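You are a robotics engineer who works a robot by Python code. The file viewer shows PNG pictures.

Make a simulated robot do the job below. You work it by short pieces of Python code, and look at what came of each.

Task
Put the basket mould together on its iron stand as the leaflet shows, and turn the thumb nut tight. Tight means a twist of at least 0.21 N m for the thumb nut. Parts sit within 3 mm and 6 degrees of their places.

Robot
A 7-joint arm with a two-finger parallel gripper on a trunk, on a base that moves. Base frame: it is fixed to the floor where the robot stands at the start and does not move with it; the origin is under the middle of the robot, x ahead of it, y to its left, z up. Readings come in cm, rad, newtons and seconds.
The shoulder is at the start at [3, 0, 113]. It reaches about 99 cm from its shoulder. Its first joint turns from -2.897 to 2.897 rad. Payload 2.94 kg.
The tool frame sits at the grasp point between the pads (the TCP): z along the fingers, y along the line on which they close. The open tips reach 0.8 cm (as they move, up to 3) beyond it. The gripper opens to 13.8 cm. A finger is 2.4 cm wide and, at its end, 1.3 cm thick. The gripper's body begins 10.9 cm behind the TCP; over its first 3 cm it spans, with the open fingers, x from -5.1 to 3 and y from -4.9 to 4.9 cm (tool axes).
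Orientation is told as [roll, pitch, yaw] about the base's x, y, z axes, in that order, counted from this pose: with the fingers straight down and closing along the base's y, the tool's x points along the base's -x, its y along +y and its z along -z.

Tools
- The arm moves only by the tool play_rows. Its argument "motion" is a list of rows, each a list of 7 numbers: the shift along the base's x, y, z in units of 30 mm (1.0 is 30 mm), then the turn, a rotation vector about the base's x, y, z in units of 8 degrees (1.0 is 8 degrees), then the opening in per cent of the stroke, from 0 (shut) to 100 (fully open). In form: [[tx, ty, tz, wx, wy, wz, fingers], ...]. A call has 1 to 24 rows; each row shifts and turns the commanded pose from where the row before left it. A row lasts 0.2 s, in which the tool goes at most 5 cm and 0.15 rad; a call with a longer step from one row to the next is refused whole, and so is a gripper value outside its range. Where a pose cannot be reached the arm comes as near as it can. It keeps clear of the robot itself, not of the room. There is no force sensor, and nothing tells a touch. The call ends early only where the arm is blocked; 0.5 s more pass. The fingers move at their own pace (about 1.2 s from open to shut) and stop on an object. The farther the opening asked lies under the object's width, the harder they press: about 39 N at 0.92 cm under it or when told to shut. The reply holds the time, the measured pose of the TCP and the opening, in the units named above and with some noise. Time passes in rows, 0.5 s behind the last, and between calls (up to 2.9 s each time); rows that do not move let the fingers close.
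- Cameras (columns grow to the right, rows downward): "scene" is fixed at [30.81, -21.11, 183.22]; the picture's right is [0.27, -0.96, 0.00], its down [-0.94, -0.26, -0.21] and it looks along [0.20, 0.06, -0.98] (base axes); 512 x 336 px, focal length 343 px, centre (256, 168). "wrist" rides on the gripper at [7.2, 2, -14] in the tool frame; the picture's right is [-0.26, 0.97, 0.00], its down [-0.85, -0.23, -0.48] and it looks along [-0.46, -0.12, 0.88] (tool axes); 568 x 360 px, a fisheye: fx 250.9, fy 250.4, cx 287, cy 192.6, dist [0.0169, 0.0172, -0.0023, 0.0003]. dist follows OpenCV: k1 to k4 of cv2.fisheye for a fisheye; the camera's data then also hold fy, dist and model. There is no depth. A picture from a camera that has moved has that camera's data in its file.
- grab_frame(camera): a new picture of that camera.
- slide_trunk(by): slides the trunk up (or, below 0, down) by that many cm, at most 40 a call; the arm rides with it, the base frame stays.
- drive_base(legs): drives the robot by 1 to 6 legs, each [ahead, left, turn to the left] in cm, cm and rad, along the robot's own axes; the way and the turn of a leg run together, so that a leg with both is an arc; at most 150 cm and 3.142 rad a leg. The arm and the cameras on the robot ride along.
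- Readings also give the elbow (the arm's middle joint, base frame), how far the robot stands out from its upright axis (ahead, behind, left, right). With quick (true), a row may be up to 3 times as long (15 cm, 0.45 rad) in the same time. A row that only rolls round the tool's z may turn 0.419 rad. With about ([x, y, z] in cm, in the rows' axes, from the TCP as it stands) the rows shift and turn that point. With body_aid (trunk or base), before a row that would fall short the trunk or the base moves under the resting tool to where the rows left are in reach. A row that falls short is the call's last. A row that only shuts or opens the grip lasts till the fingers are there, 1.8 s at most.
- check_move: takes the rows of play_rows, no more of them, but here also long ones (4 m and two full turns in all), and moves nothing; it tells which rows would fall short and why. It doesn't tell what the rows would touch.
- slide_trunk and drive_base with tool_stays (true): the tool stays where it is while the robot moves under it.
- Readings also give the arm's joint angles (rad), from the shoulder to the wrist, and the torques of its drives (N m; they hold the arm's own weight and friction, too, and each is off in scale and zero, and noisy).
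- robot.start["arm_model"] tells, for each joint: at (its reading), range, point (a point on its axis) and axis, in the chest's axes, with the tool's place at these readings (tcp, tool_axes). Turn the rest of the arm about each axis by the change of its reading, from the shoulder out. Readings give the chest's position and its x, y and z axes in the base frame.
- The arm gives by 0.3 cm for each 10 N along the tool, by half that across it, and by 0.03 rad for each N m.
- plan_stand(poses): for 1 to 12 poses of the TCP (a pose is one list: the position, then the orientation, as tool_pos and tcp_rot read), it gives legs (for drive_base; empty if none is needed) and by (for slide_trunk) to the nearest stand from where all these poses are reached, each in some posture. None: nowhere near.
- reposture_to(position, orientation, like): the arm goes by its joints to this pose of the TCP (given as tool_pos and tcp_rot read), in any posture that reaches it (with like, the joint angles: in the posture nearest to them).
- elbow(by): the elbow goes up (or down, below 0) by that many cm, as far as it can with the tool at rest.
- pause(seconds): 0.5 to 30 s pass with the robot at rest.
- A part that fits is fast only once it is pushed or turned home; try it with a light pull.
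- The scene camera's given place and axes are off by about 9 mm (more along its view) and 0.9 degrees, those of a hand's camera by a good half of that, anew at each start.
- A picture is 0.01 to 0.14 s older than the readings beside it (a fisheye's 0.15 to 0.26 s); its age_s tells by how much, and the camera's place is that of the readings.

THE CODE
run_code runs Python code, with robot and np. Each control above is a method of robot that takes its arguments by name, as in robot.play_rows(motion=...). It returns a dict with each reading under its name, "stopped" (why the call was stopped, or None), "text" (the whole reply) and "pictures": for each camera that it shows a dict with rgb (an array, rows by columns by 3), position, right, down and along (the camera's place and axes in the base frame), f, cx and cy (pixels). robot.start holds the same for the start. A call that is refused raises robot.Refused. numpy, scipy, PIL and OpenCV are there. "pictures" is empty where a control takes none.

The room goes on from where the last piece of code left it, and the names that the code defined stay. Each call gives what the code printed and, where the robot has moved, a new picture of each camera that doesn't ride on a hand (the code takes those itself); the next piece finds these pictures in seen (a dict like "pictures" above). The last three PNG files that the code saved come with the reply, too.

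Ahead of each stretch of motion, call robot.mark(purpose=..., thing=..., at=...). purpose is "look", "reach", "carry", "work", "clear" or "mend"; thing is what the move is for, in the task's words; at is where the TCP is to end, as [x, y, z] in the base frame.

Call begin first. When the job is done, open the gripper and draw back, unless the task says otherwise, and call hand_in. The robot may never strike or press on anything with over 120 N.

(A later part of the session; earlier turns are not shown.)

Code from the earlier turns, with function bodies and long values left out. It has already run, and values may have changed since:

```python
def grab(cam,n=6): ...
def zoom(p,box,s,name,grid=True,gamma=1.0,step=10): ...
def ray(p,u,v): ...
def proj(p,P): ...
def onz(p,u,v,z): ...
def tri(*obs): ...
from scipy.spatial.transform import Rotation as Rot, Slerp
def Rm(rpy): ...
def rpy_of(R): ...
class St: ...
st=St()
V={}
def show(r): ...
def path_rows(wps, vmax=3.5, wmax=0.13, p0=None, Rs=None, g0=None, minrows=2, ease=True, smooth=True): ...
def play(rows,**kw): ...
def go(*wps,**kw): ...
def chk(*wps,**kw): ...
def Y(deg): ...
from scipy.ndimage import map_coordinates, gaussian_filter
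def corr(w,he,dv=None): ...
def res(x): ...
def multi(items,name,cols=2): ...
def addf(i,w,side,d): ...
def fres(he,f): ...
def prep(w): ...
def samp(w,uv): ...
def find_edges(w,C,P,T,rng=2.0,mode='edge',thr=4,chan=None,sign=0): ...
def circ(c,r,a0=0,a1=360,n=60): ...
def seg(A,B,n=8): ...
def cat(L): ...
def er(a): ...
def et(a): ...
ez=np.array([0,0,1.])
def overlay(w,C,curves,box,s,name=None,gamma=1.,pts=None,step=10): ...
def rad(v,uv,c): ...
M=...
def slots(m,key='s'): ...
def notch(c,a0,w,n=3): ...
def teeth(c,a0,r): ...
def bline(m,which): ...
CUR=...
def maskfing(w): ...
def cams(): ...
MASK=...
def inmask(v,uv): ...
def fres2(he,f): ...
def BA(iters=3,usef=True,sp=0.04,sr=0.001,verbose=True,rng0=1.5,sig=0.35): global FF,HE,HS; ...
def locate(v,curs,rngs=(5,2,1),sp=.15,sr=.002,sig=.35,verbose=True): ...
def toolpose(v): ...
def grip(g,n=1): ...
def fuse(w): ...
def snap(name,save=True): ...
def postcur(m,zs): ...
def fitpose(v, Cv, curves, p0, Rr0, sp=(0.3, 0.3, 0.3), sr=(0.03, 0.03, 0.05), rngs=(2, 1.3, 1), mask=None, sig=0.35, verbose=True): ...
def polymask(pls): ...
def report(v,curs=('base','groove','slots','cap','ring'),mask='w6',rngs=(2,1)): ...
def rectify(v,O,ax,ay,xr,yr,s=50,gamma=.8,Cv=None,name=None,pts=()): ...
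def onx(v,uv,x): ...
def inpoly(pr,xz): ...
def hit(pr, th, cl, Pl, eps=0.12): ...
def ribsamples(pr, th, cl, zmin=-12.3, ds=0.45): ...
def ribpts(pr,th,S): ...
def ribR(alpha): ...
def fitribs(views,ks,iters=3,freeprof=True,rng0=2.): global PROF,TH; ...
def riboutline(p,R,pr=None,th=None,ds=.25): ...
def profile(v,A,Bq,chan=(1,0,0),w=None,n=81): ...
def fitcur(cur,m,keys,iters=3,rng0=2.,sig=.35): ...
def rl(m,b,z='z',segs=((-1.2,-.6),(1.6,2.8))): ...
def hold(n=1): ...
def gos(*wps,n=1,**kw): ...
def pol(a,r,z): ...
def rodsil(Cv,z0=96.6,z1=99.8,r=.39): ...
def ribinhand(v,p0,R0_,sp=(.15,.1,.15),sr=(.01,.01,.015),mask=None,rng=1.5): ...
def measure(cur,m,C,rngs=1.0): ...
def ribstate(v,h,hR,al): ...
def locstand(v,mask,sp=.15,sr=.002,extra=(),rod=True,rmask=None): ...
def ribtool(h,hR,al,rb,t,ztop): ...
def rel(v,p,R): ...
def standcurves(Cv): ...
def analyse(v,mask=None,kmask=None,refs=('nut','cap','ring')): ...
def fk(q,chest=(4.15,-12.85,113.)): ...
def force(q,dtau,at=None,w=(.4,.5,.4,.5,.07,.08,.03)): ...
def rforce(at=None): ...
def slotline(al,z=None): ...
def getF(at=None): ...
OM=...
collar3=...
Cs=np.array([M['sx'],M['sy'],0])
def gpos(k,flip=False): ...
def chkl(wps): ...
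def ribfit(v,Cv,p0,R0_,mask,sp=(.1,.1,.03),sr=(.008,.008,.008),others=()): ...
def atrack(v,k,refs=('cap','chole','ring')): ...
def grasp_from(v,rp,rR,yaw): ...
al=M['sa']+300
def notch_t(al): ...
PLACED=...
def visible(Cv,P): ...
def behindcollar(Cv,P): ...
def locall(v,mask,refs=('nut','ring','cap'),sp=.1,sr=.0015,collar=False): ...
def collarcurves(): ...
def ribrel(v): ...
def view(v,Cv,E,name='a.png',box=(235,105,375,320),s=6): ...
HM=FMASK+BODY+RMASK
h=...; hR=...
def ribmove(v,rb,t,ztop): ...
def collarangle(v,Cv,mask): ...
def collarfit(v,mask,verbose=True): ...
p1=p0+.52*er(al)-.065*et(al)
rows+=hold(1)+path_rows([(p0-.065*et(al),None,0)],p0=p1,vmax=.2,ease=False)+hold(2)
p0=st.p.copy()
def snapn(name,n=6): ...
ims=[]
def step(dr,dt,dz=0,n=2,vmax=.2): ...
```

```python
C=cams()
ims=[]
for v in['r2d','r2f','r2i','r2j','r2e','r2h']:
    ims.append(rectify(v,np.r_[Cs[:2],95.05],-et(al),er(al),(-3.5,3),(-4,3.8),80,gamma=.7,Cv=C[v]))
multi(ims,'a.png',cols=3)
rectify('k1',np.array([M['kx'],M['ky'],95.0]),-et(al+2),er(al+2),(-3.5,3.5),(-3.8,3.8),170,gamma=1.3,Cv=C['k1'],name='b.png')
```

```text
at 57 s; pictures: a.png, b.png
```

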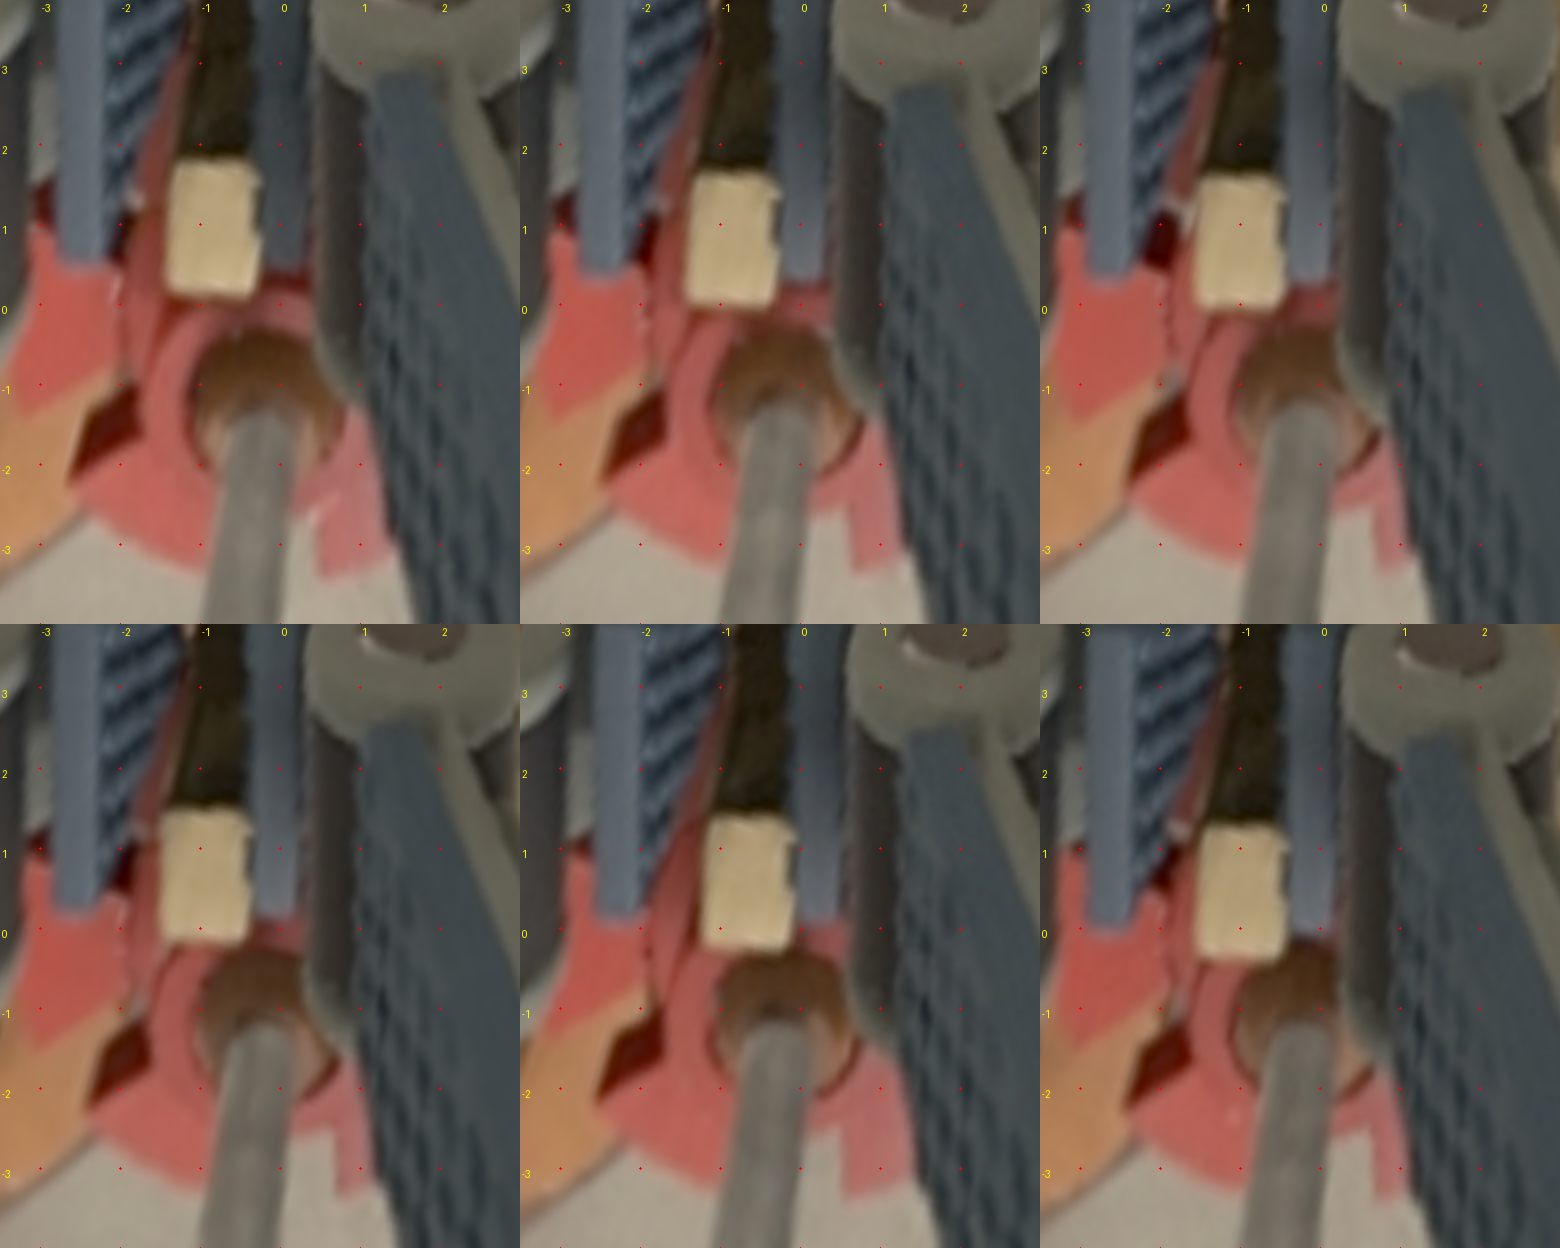

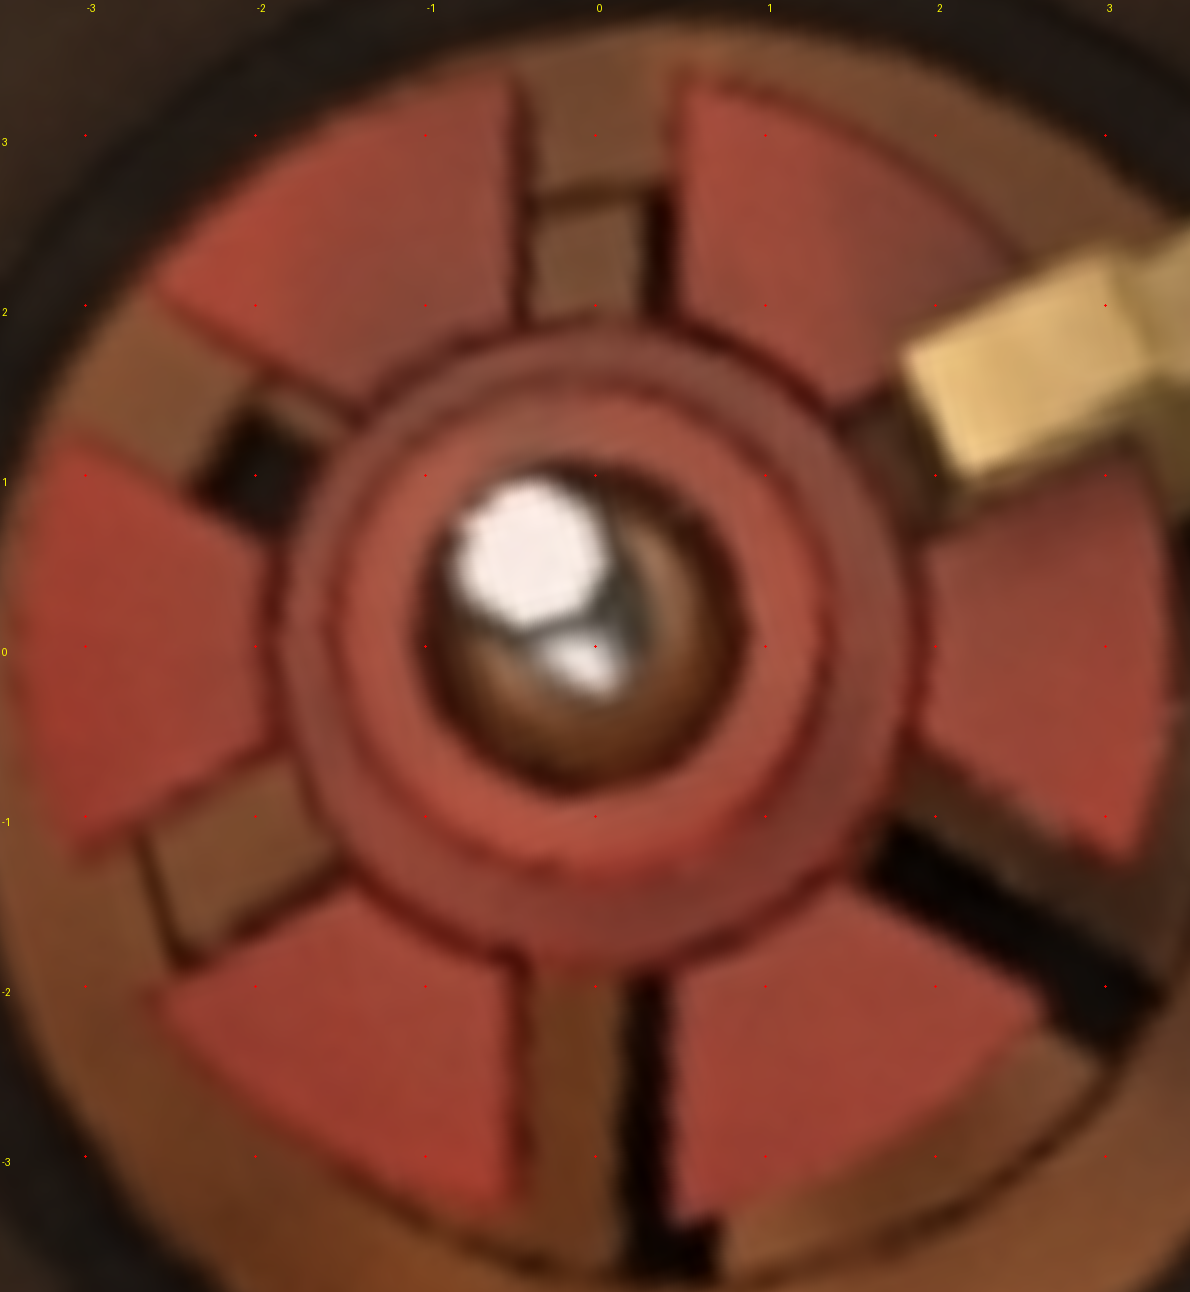

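```python
step(-.35,.03,vmax=.13)
F=getF(pol(al,3,94.5));snapn('r2k');Cv,E=locall('r2k',HM);ribrel('r2k')
def krect(v): return rectify(v,np.r_[Cs[:2],95.05],-et(al),er(al),(-3.5,3),(-4,3.8),80,gamma=.7)
multi([krect(v) for v in['r2j','r2k','r2g']],'a.png',cols=3)
```

```text
t 58.5 pos [46.52, -35.06, 95.92] rot [-0.015, 0.005, 2.149] grip 0.78 stopped None
  q [0.185, 0.428, -0.412, 1.937, 0.244, 0.813, -2.876] tau [-0.59, -13.6, -0.71, -6.18, 0.06, 1.21, -0.18] chest [4.15, -12.87, 112.96]
  cmd [ 46.07 -34.95  95.79] [-0.016, 0.0, 2.149] err [ 0.45 -0.11  0.13] [-0.0047, -0.0019, -0.0005]
  force r,t,z [-4.31 -0.96 -0.14]
r2k dv [-0.02  0.04 -0.02] [ 0.64 -0.01 -0.2 ] [(12, 0.55), (9, 0.2), (0, 0), (30, 0.18), (50, 0.1), (7, 0.15), (5, 0.37), (20, 0.46)]
 back@notch [3.09 0.33] notch t 0.17  foot back [3.12 0.37 0.6 ] front t 0.36 rot [ 0.22 -0.19 -0.12] ztop 98.93
at 59 s; pictures: scene, a.png
```

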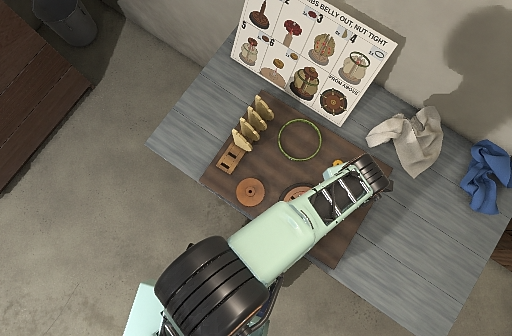

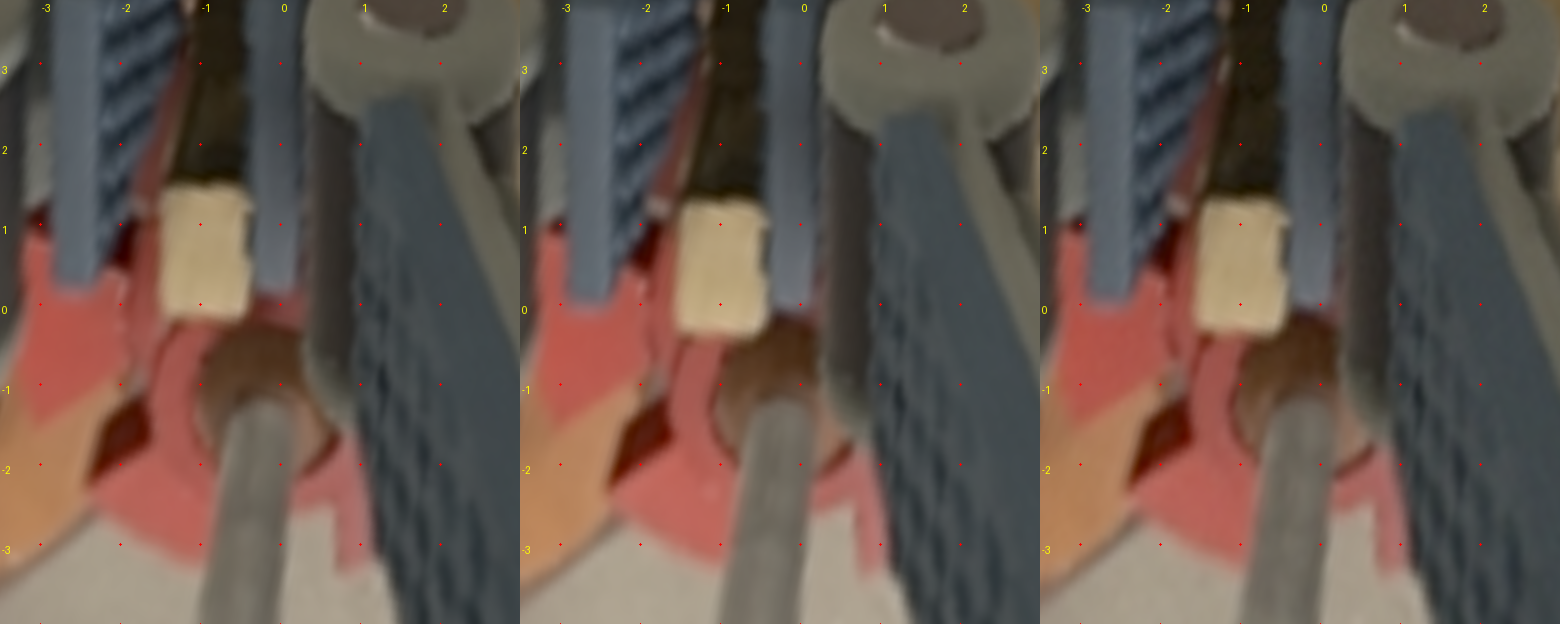

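```python
cases={'r1f':(V['r1f']['q'],np.array([-3.71,-11.99,1.43,-6.5,1.6,1.84,-0.23])-[0.27,-10.8,-2.45,-7.77,0.05,0.11,-0.16],M['sa']+240),
'r1h':(V['r1h']['q'],np.array([-2.02,-11.9,-0.68,-8.16,1.08,0.69,-0.12])-[0.27,-10.8,-2.45,-7.77,0.05,0.11,-0.16],M['sa']+240),
'r2e':(V['r2e']['q'],np.array([-0.96,-13.59,-0.52,-6.49,0.24,1.09,-0.12])-[0.1,-13.95,-1.23,-8.24,0.05,0.1,-0.15],M['sa']+300),
'r2g':(V['r2g']['q'],np.array([-0.82,-13.43,-0.68,-6.25,0.08,1.28,-0.16])-[0.1,-13.95,-1.23,-8.24,0.05,0.1,-0.15],M['sa']+300),
'r2k':(V['r2k']['q'],np.array([-0.59,-13.6,-0.71,-6.18,0.06,1.21,-0.18])-[0.1,-13.95,-1.23,-8.24,0.05,0.1,-0.15],M['sa']+300)}
for k,(q,dt,a_) in cases.items():
    o=[]
    for z in(84.5,90,94.5,100,106):
        F,r_=force(q,dt,at=pol(a_,3.1,z),w=(.3,.3,.3,.3,.05,.05,.03));o.append(f'z{z}: {np.linalg.norm(r_/np.array([.3,.3,.3,.3,.05,.05,.03])):.1f}')
        if z==94.5:F0_=ribR(a_).T@F
    print(k,F0_,o)
zoom(V['r2k'],(255,105,375,275),9,'a.png',gamma=.55)
```

```text
r1f [-9.32 -1.5   0.37] ['z84.5: 5.0', 'z90: 3.5', 'z94.5: 2.5', 'z100: 3.3', 'z106: 7.6']
r1h [-5.01  0.72  1.32] ['z84.5: 2.8', 'z90: 2.0', 'z94.5: 1.6', 'z100: 2.1', 'z106: 4.4']
r2e [-3.62  0.11 -0.04] ['z84.5: 2.3', 'z90: 2.0', 'z94.5: 1.7', 'z100: 1.6', 'z106: 2.3']
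r2g [-4.07 -0.78  0.15] ['z84.5: 2.1', 'z90: 1.7', 'z94.5: 1.4', 'z100: 1.2', 'z106: 2.0']
r2k [-3.82 -0.84  0.2 ] ['z84.5: 2.2', 'z90: 1.8', 'z94.5: 1.3', 'z100: 0.7', 'z106: 1.2']
at 59 s; pictures: a.png
```

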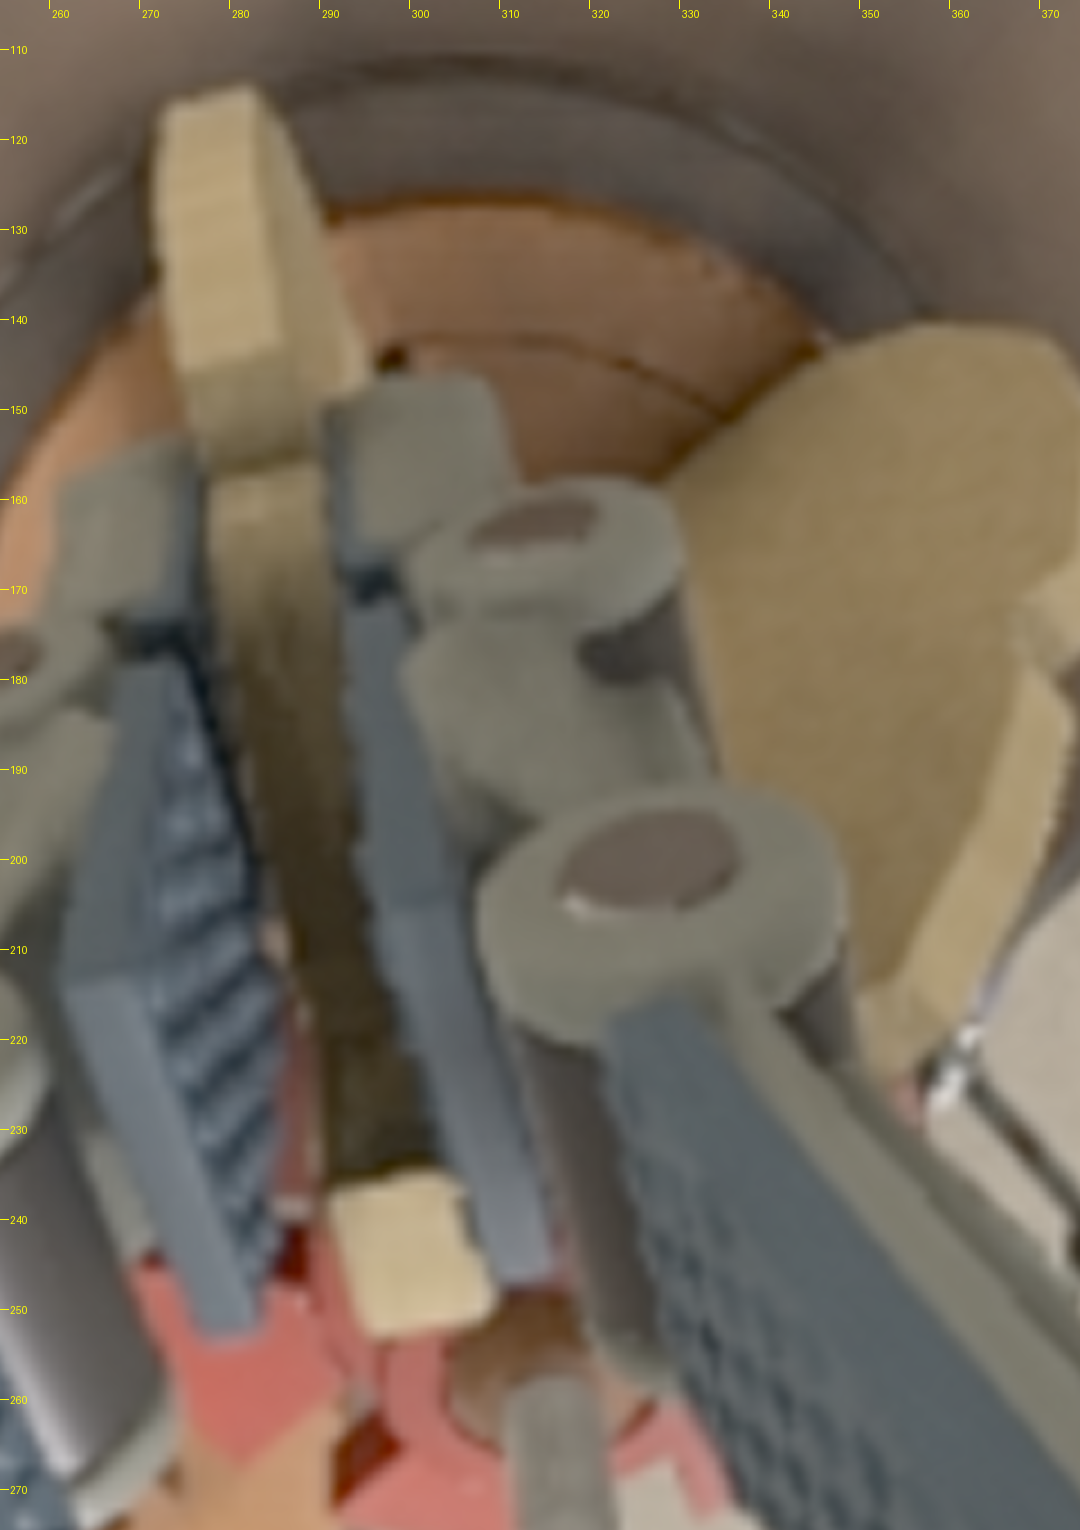

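```python
robot.mark(purpose='mend',thing='rib 2',at=(st.p+.35*er(al)).round(1).tolist())
p0=st.p.copy()
gos((p0+.42*er(al),None,0),(p0+.45*er(al)-.03*et(al),None,0),(p0+.36*er(al)-.12*et(al),None,0),vmax=.16,n=2,ease=False)
F=getF(pol(al,3,94.5));snapn('r2l');Cv,E=locall('r2l',HM);ribrel('r2l')
def farwall(v):
    Cv=cams()[v];xs=np.linspace(.1,1.2,111);o=[]
    for y in(-2.75,-2.9,-3.05):
        P=np.r_[Cs[:2],95.05]-xs[:,None]*et(al)+y*er(al);c=samp(V[v],proj(Cv,P));g=np.gradient(gaussian_filter(c[:,0]-c[:,1],3));o.append(xs[g.argmax()])
    xs=np.linspace(-1.3,-.5,81);P=np.r_[Cs[:2],96.25]-xs[:,None]*et(al);c=samp(V[v],proj(Cv,P));g=np.gradient(gaussian_filter(c[:,0],3))
    return round(np.mean(o),3),round(xs[g.argmin()],3)
for v in['r2d','r2e','r2f','r2g','r2h','r2i','r2j','r2k','r2l']: print(v,farwall(v))
multi([krect(v) for v in['r2k','r2l']],'a.png',cols=3)
```

```text
t 59.8 pos [46.26, -35.17, 95.89] rot [-0.01, 0.0, 2.15] grip 0.78 stopped None
  q [0.192, 0.431, -0.41, 1.93, 0.246, 0.82, -2.883] tau [-0.28, -14.01, -1.4, -8.32, -0.02, 0.11, -0.1] chest [4.12, -12.84, 112.96]
  cmd [ 46.17 -35.32  95.79] [-0.016, 0.0, 2.149] err [0.09 0.15 0.1 ] [-0.0032, 0.005, 0.0005]
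  force r,t,z [-0.47 -0.19 -0.11]
r2l dv [0.13 0.   0.08] [ 0.51 -0.9  -0.35] [(14, 0.44), (8, 0.2), (0, 0), (30, 0.21), (50, 0.1), (7, 0.18), (5, 0.67), (20, 0.69)]
 back@notch [3.12 0.2 ] notch t 0.17  foot back [3.11 0.21 0.59] front t 0.20 rot [ 0.04  0.07 -0.08] ztop 98.92
r2d (np.float64(0.453), np.float64(-0.99))
r2e (np.float64(0.523), np.float64(-0.86))
r2f (np.float64(0.623), np.float64(-0.92))
r2g (np.float64(0.693), np.float64(-0.9))
r2h (np.float64(0.66), np.float64(-0.93))
r2i (np.float64(0.673), np.float64(-0.93))
r2j (np.float64(0.69), np.float64(-0.88))
r2k (np.float64(0.697), np.float64(-0.9))
r2l (np.float64(0.643), np.float64(-0.98))
at 60 s; pictures: scene, a.png
```

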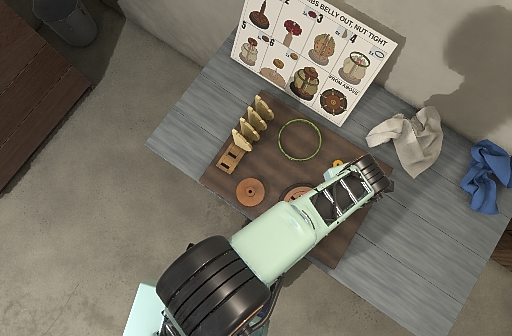

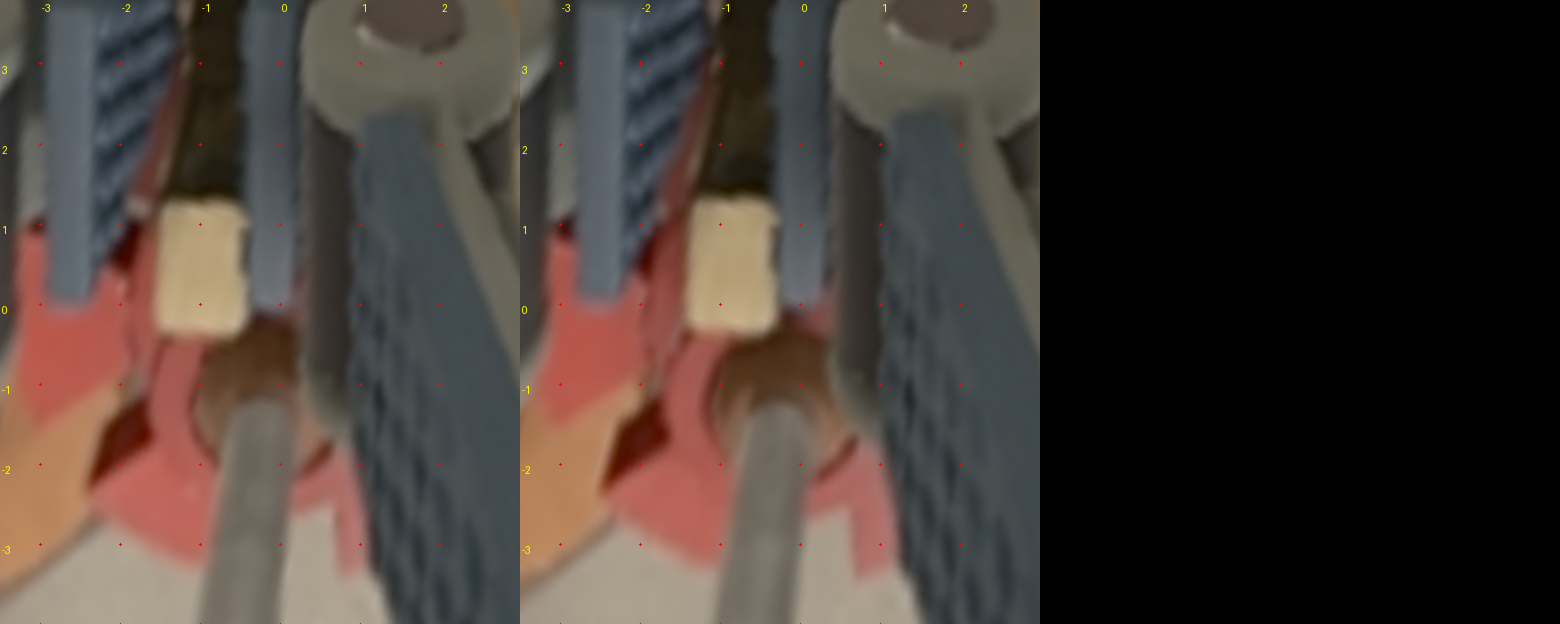

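```python
robot.mark(purpose='work',thing='rib 2',at=pol(al,4.9,93.8).round(1).tolist())
step(-.3,.02,vmax=.13)
F=getF(pol(al,3,94.5));snapn('r2m');Cv,E=locall('r2m',HM);ribrel('r2m');print(farwall('r2m'))
multi([krect(v) for v in['r2l','r2m']],'a.png',cols=3)
```

```text
t 60.9 pos [46.3, -34.99, 95.85] rot [-0.01, 0.0, 2.152] grip 0.78 stopped None
  q [0.188, 0.428, -0.408, 1.936, 0.244, 0.819, -2.878] tau [0.16, -13.94, -1.28, -8.18, 0.06, 0.05, -0.16] chest [4.12, -12.84, 112.96]
  cmd [ 46.02 -35.06  95.79] [-0.016, 0.0, 2.149] err [0.28 0.07 0.06] [-0.0032, 0.005, 0.0025]
  force r,t,z [-0.35 -0.09 -0.52]
r2m dv [0.08 0.01 0.03] [ 0.78 -0.9  -1.14] [(14, 0.66), (9, 0.09), (1, 0.41), (30, 0.17), (50, 0.09), (7, 0.09), (7, 0.57), (20, 0.52)]
 back@notch [2.97 0.24] notch t 0.17  foot back [2.95 0.25 0.57] front t 0.25 rot [0.06 0.09 0.03] ztop 98.90
(np.float64(0.633), np.float64(-0.97))
at 61 s; pictures: scene, a.png
```

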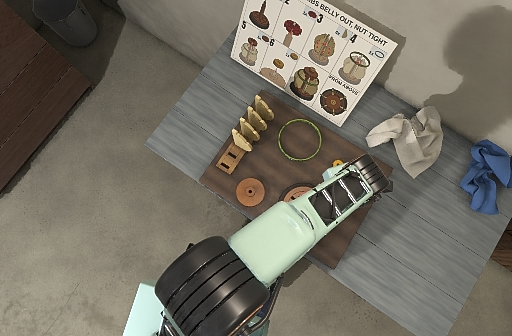

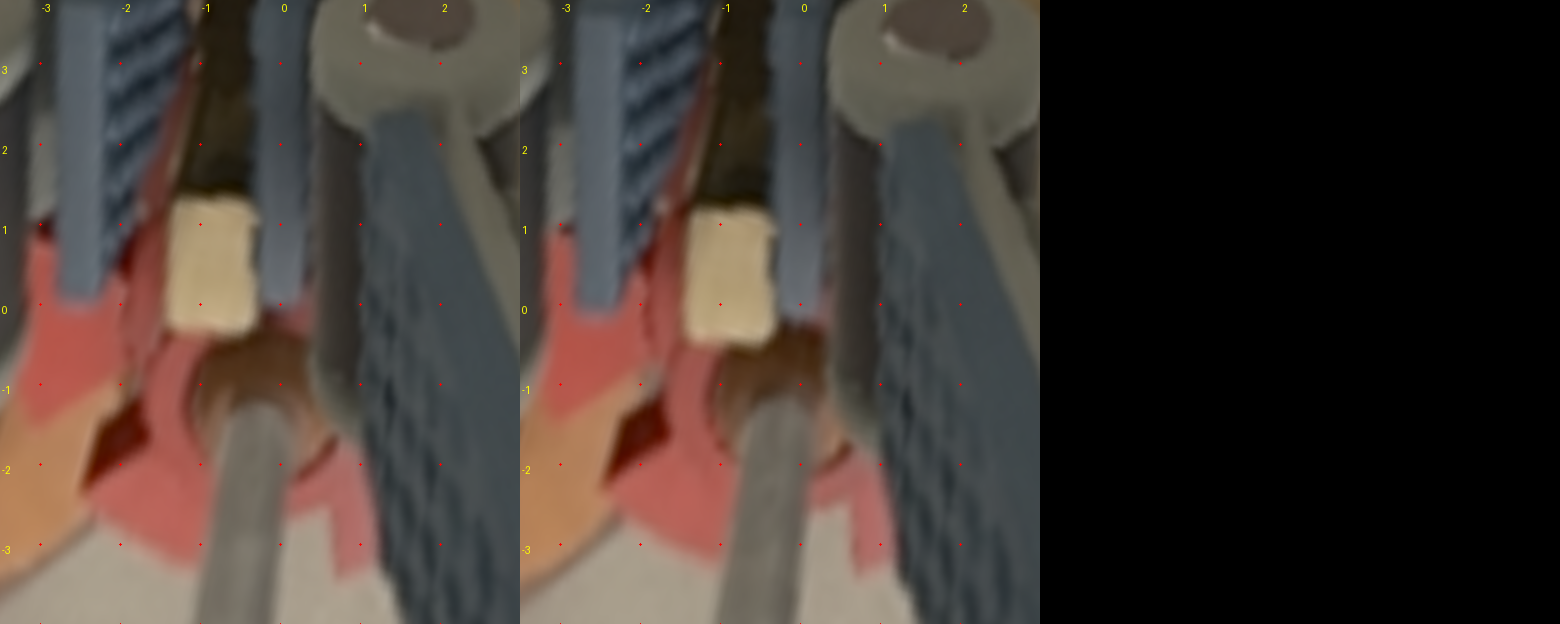

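```python
import inspect
TAU0=np.array(st.last['joint torques'])
d=-.82*er(al)-.2*et(al)-.22*ez
robot.mark(purpose='carry',thing='rib 2',at=(st.p+d).tolist())
gos((st.p+d,None,0),vmax=.3,n=2,ease=False,minrows=1);getF()
snapn('r2n');Cv,E=locall('r2n',HM);ribrel('r2n');view('r2n',Cv,E)
```

```text
t 62.0 pos [45.49, -34.55, 95.63] rot [-0.01, 0.0, 2.152] grip 0.78 stopped None
  q [0.183, 0.414, -0.408, 1.969, 0.241, 0.799, -2.876] tau [-0.21, -13.46, -1.35, -8.16, -0.03, 0.1, -0.1] chest [4.12, -12.84, 112.96]
  cmd [ 45.4  -34.49  95.57] [-0.016, 0.0, 2.149] err [ 0.09 -0.06  0.06] [-0.0032, 0.005, 0.0025]
  force r,t,z [-0.09 -0.31 -0.64]
r2n dv [ 0.11  0.08 -0.02] [ 0.59 -0.01 -0.94] [(18, 0.49), (11, 0.04), (0, 0), (30, 0.23), (50, 0.08), (6, 0.18), (7, 0.72), (20, 0.43)]
 back@notch [ 2.16 -0.06] notch t 0.17  foot back [ 2.14 -0.05  0.27] front t -0.05 rot [0.07 0.13 0.01] ztop 98.60
at 62 s; pictures: scene, a.png
```

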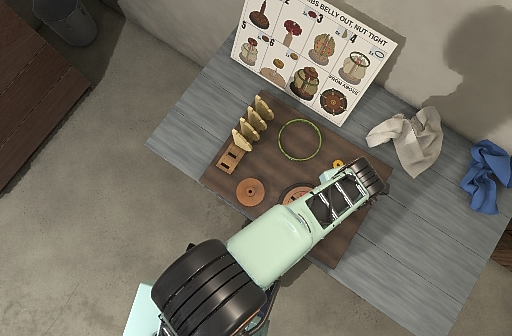

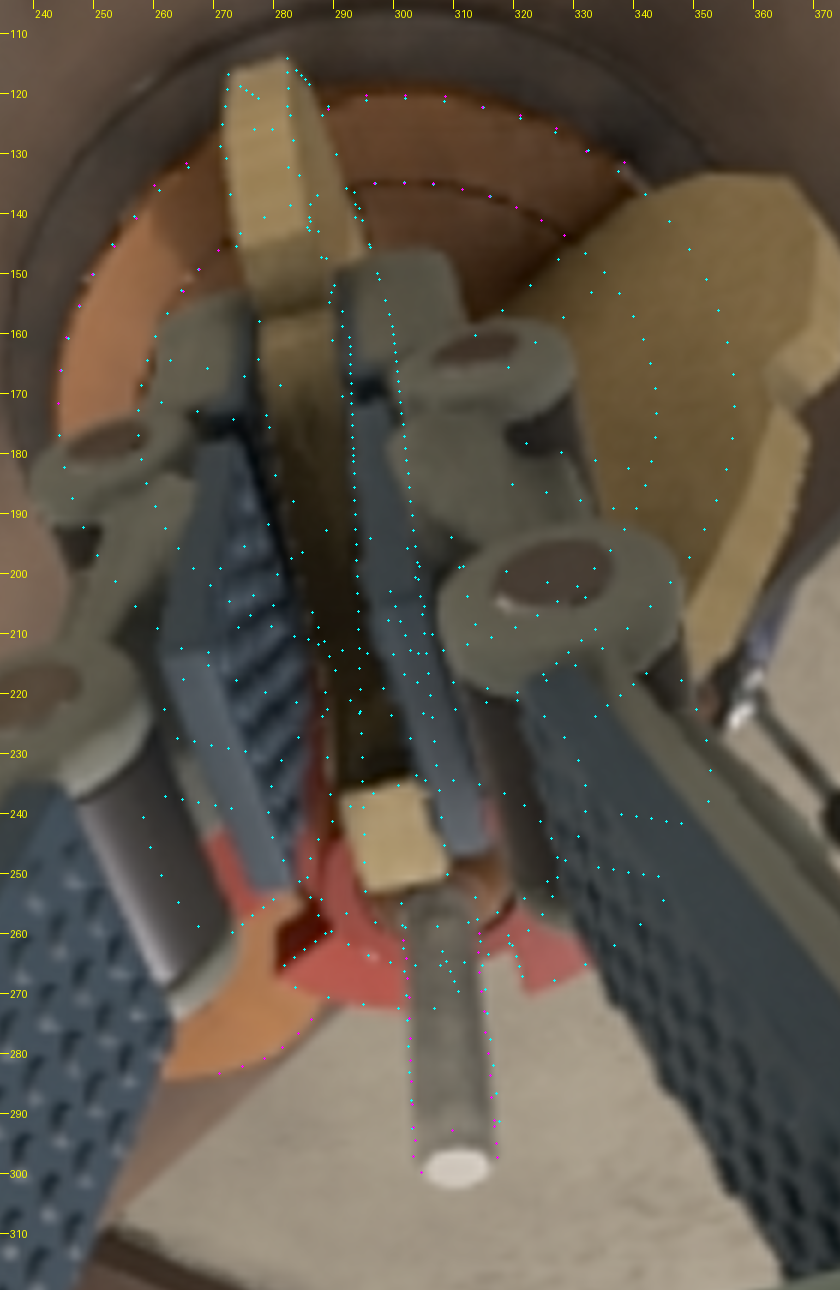

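```python
TAU0=np.array(st.last['joint torques'])
robot.mark(purpose='carry',thing='rib 2',at=(st.p-2*ez).tolist())
step(0,.03,-.6,n=1,vmax=.3);F=getF()
if abs(F[2])<3:
    step(0,0,-.55,n=1,vmax=.3);F=getF()
snapn('r2o');Cv,E=locall('r2o',HM);ribrel('r2o');_=view('r2o',Cv,E)
```

```text
t 62.9 pos [45.45, -34.4, 94.95] rot [-0.014, 0.002, 2.153] grip 0.78 stopped None
  q [0.187, 0.421, -0.403, 1.979, 0.246, 0.782, -2.882] tau [0.27, -14.22, -1.2, -7.44, 0.01, -0.03, -0.16] chest [4.12, -12.84, 112.96]
  cmd [ 45.42 -34.47  94.97] [-0.016, 0.0, 2.149] err [ 0.03  0.07 -0.02] [-0.0027, 0.0005, 0.0035]
  force r,t,z [0.34 0.16 0.15]
t 63.6 pos [45.42, -34.54, 94.52] rot [-0.016, -0.003, 2.15] grip 0.78 stopped None
  q [0.197, 0.431, -0.396, 1.977, 0.255, 0.773, -2.89] tau [-0.17, -13.63, -1.69, -7.79, -0.32, 0.01, -0.09] chest [4.12, -12.84, 112.97]
  cmd [ 45.42 -34.47  94.42] [-0.016, 0.0, 2.149] err [-0.   -0.07  0.1 ] [0.0026, 0.0016, 0.0005]
  force r,t,z [ 0.54 -1.15 -0.05]
r2o dv [0.11 0.09 0.18] [ 1.42 -0.9  -1.21] [(19, 0.27), (10, 0.29), (0, 0), (30, 0.43), (50, 0.14), (5, 0.14), (4, 0.59), (20, 0.63)]
 back@notch [ 2.1  -0.12] notch t 0.17  foot back [ 2.06 -0.06 -0.62] front t -0.07 rot [ 0.32  0.23 -0.08] ztop 97.70
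at 64 s; pictures: scene, a.png
```

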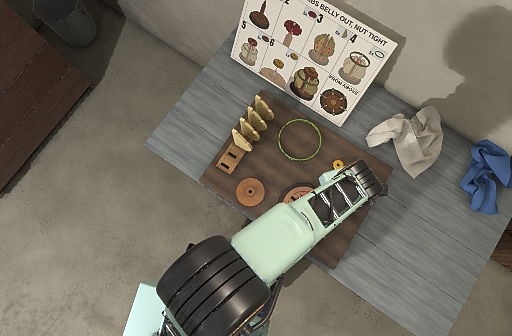

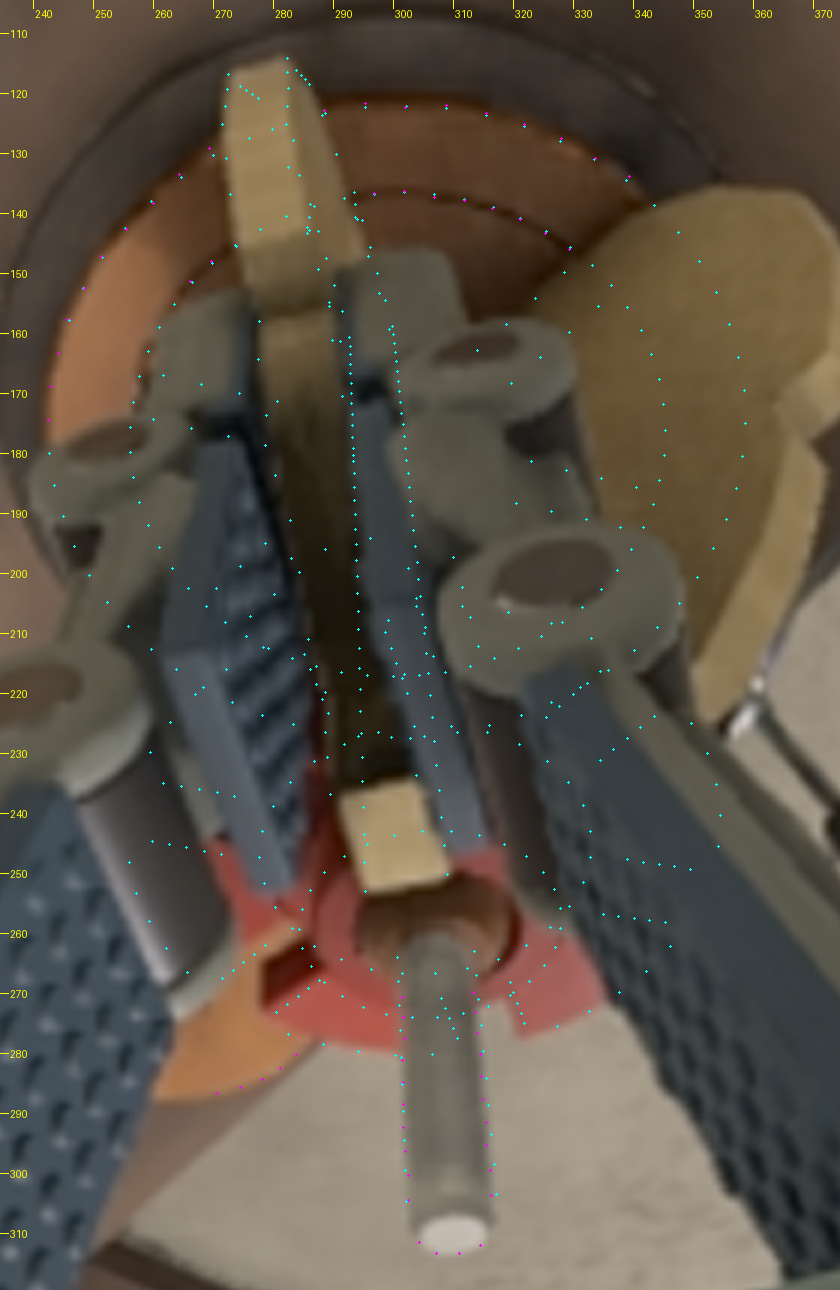

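```python
robot.mark(purpose='work',thing='rib 2',at=(st.p-1.05*ez).tolist())
step(0,.04,-1.05,n=2,vmax=.4);F=getF()
snapn('r2p');Cv,E=locall('r2p',HM);ribrel('r2p');_=view('r2p',Cv,E)
```

```text
t 64.7 pos [45.44, -34.53, 93.77] rot [-0.012, 0.001, 2.152] grip 0.78 stopped None
  q [0.232, 0.442, -0.349, 1.981, 0.232, 0.752, -2.868] tau [-0.02, -9.92, -0.31, -5.41, 0.17, -0.2, -0.16] chest [4.05, -12.92, 113.11]
  cmd [ 45.46 -34.45  93.37] [-0.016, 0.0, 2.149] err [-0.02 -0.08  0.4 ] [-0.003, 0.0028, 0.0025]
  force r,t,z [  0.74   1.26 -10.14]
r2p dv [0.1  0.12 0.03] [ 1.27 -1.12 -0.97] [(18, 0.71), (9, 0.07), (0, 0), (30, 0.27), (50, 0.09), (5, 0.21), (3, 0.29), (20, 0.47)]
 back@notch [ 2.04 -0.06] notch t 0.17  foot back [ 2.03 -0.03 -1.49] front t -0.03 rot [ 0.14  0.07 -0.01] ztop 96.84
at 65 s; pictures: scene, a.png
```

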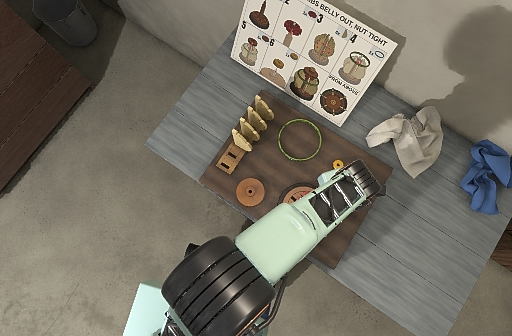

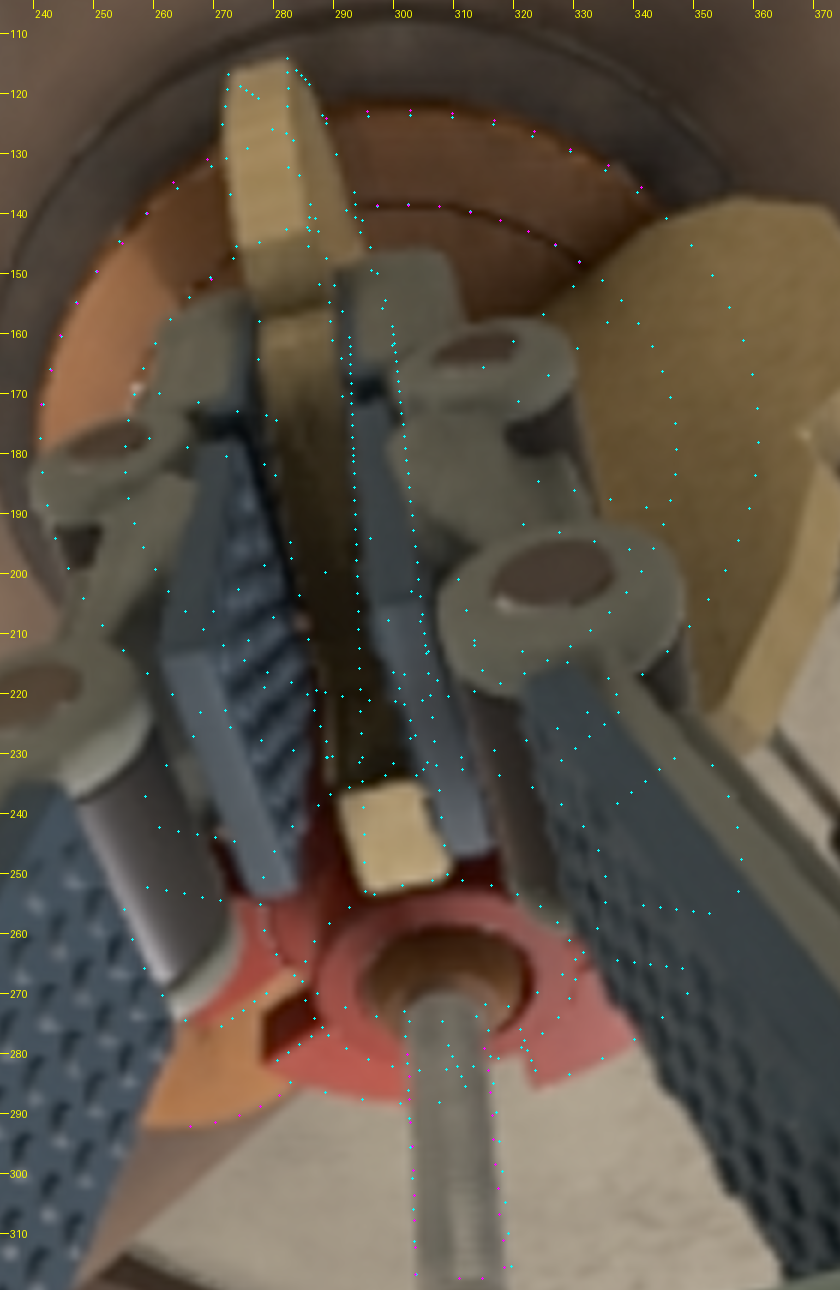

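```python
p,R=toolpose('r2p');PLACED.append([p+R@h,R@hR])
print(V['k1']['cp'],rpy_of(V['k1']['cR']),[gpos(k) for k in range(2,6)])
pk=Cs+np.array([2.2,6.2,104.6])
robot.mark(purpose='clear',thing='rib 2',at=(st.p*[1,1,0]+103.5*ez).tolist())
play([[0,0,.25/3,0,0,0,0],[0,0,0,0,0,0,15]])
p1=st.p*[1,1,0]+103.6*ez
rows=path_rows([(st.p+5*ez,None,15),(p1,None,14),(pk,Y(95),14)])
n1=int(np.argmax(np.cumsum([r[2]*3 for r in rows])+st.p[2]>103))+1
print(n1,len(rows))
play(rows[:n1]) if False else None
robot.mark(purpose='reach',thing='rib 3',at=gpos(2).tolist()) if False else None
play(rows+[[0,0,0,0,0,0,14]])
snapn('k2');zoom(V['k2'],(150,60,450,360),3,'a.png',gamma=.8)
```

```text
[ 44.5 -24.5 104.5] [0.   0.   1.19] [array([55.64, -8.63, 92.5 ]), array([59.26, -9.77, 92.5 ]), array([ 62.91, -10.89,  92.5 ]), array([ 66.57, -12.03,  92.5 ])]
t 65.4 pos [45.6, -34.33, 93.68] rot [-0.012, 0.001, 2.152] grip 2.06 stopped None
  q [0.232, 0.443, -0.347, 1.984, 0.232, 0.747, -2.868] tau [0.27, -14.62, -1.07, -7.32, 0.1, -0.08, -0.18] chest [4.11, -12.76, 113.09]
  cmd [ 45.46 -34.45  93.62] [-0.016, 0.0, 2.149] err [0.14 0.12 0.06] [-0.003, 0.0028, 0.0025]
4 9
t 67.9 pos [45.3, -24.05, 104.76] rot [0.001, 0.0, 1.662] grip 1.97 stopped None
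  q [-0.033, 0.155, -0.353, 2.0, 0.061, 0.998, -2.005] tau [0.03, -10.56, -0.31, -8.99, 0.07, 0.08, -0.17] chest [4.11, -12.75, 113.1]
  cmd [ 45.06 -24.11 104.6 ] [0.0, 0.0, 1.658] err [0.24 0.06 0.16] [-0.0001, 0.001, 0.0039]
at 68 s; pictures: scene, a.png
```

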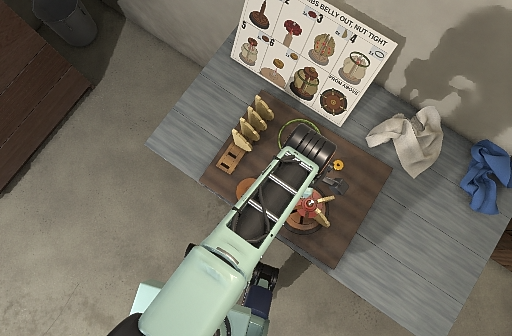

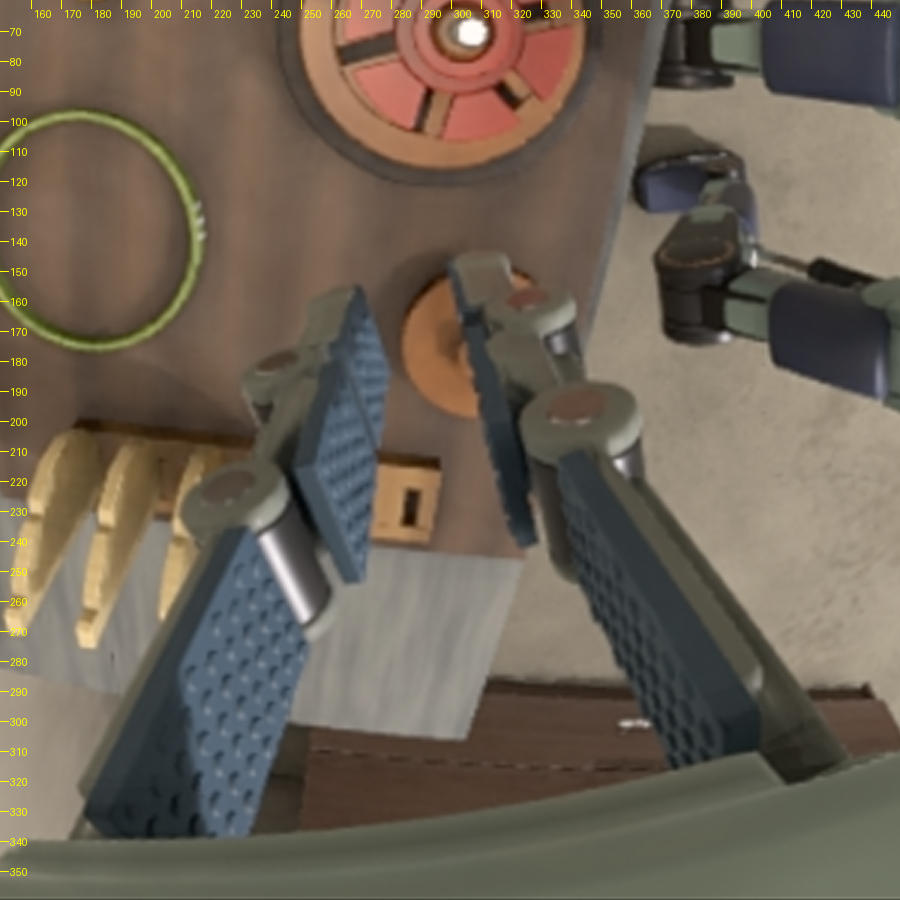

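```python
def topfit(v,refs=('nut','nhole','ring'),show=True):
    MASK[v]=OM
    Cv=locate(v,refs,rngs=(3,1.5,1),sp=.15,sr=.002)
    print('  only refs:');
    c=np.array([M['sx'],M['sy'],M['sz']])
    cur=[]
    for (P,T),kw in standcurves(Cv):
        vis=visible(Cv,P+c)&~behindcollar(Cv,P+c)|(P[:,2]>11.5)
        if vis.sum(): cur.append(((P[vis],T[vis]),kw))
    fitpose(v,Cv,cur,c,np.eye(3),sp=(.3,.3,.01),sr=(.001,.001,.02))
    Cv,E=locall(v,OM)
    k0=np.array([M['kx'],M['ky'],M['kz']]);kR0=Rot.from_euler('z',M['ka'],degrees=True).as_matrix()
    cur=[]
    for (P,T),kw in collar3:
        vis=visible(Cv,P@kR0.T+k0);cur.append(((P[vis],T[vis]),kw))
    kp,kR,E2=fitpose(v,Cv,cur,k0,kR0,sp=(.1,.1,.05),sr=(.003,.003,.05),rngs=(1.6,1.2,1))
    ka=np.degrees(Rot.from_matrix(kR).as_rotvec()[2])
    print('collar',kp-Cs,'angle rel',ka-M['sa'])
    u=proj(Cv,np.r_[Cs[:2],95]).astype(int)
    box=(u[0]-70,max(0,u[1]-70),u[0]+70,max(0,u[1]-70)+140)
    if show: overlay(V[v],Cv,[x[0][0]@kR.T+kp for x in cur]+[CUR[k][0](M)[0] for k in['base','groove']]+[riboutline(p_,R_,ds=.5) for p_,R_ in PLACED],box,7,'a.png',gamma=.8,pts=np.r_[E,E2])
    return kp,ka
kp,ka=topfit('k2')
```

```text
k2 dv [-0.01 -0.08  0.1 ] [-0.7   0.75 -0.66] n 92 med px 0.09996155724158824
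  only refs:
fit dx [-0.02  0.03 -0.  ] [-0.15  0.01  0.13] sd [0.01 0.01 0.01] [0.04 0.05 1.15] n 83 med 0.17
k2 dv [-0.01 -0.08  0.09] [-0.8   0.19 -0.11] [(54, 0.13), (13, 0.15), (0, 0), (30, 0.18), (50, 0.09), (17, 0.1), (12, 1.2), (0, 0)]
fit dx [-0.11 -0.03  0.01] [-0.05 -0.06 -3.14] sd [0.01 0.   0.03] [0.17 0.16 0.11] n 136 med 0.17
collar [-0.06 -0.02 95.01] angle rel -1.1112940183010642
at 68 s; pictures: a.png
```

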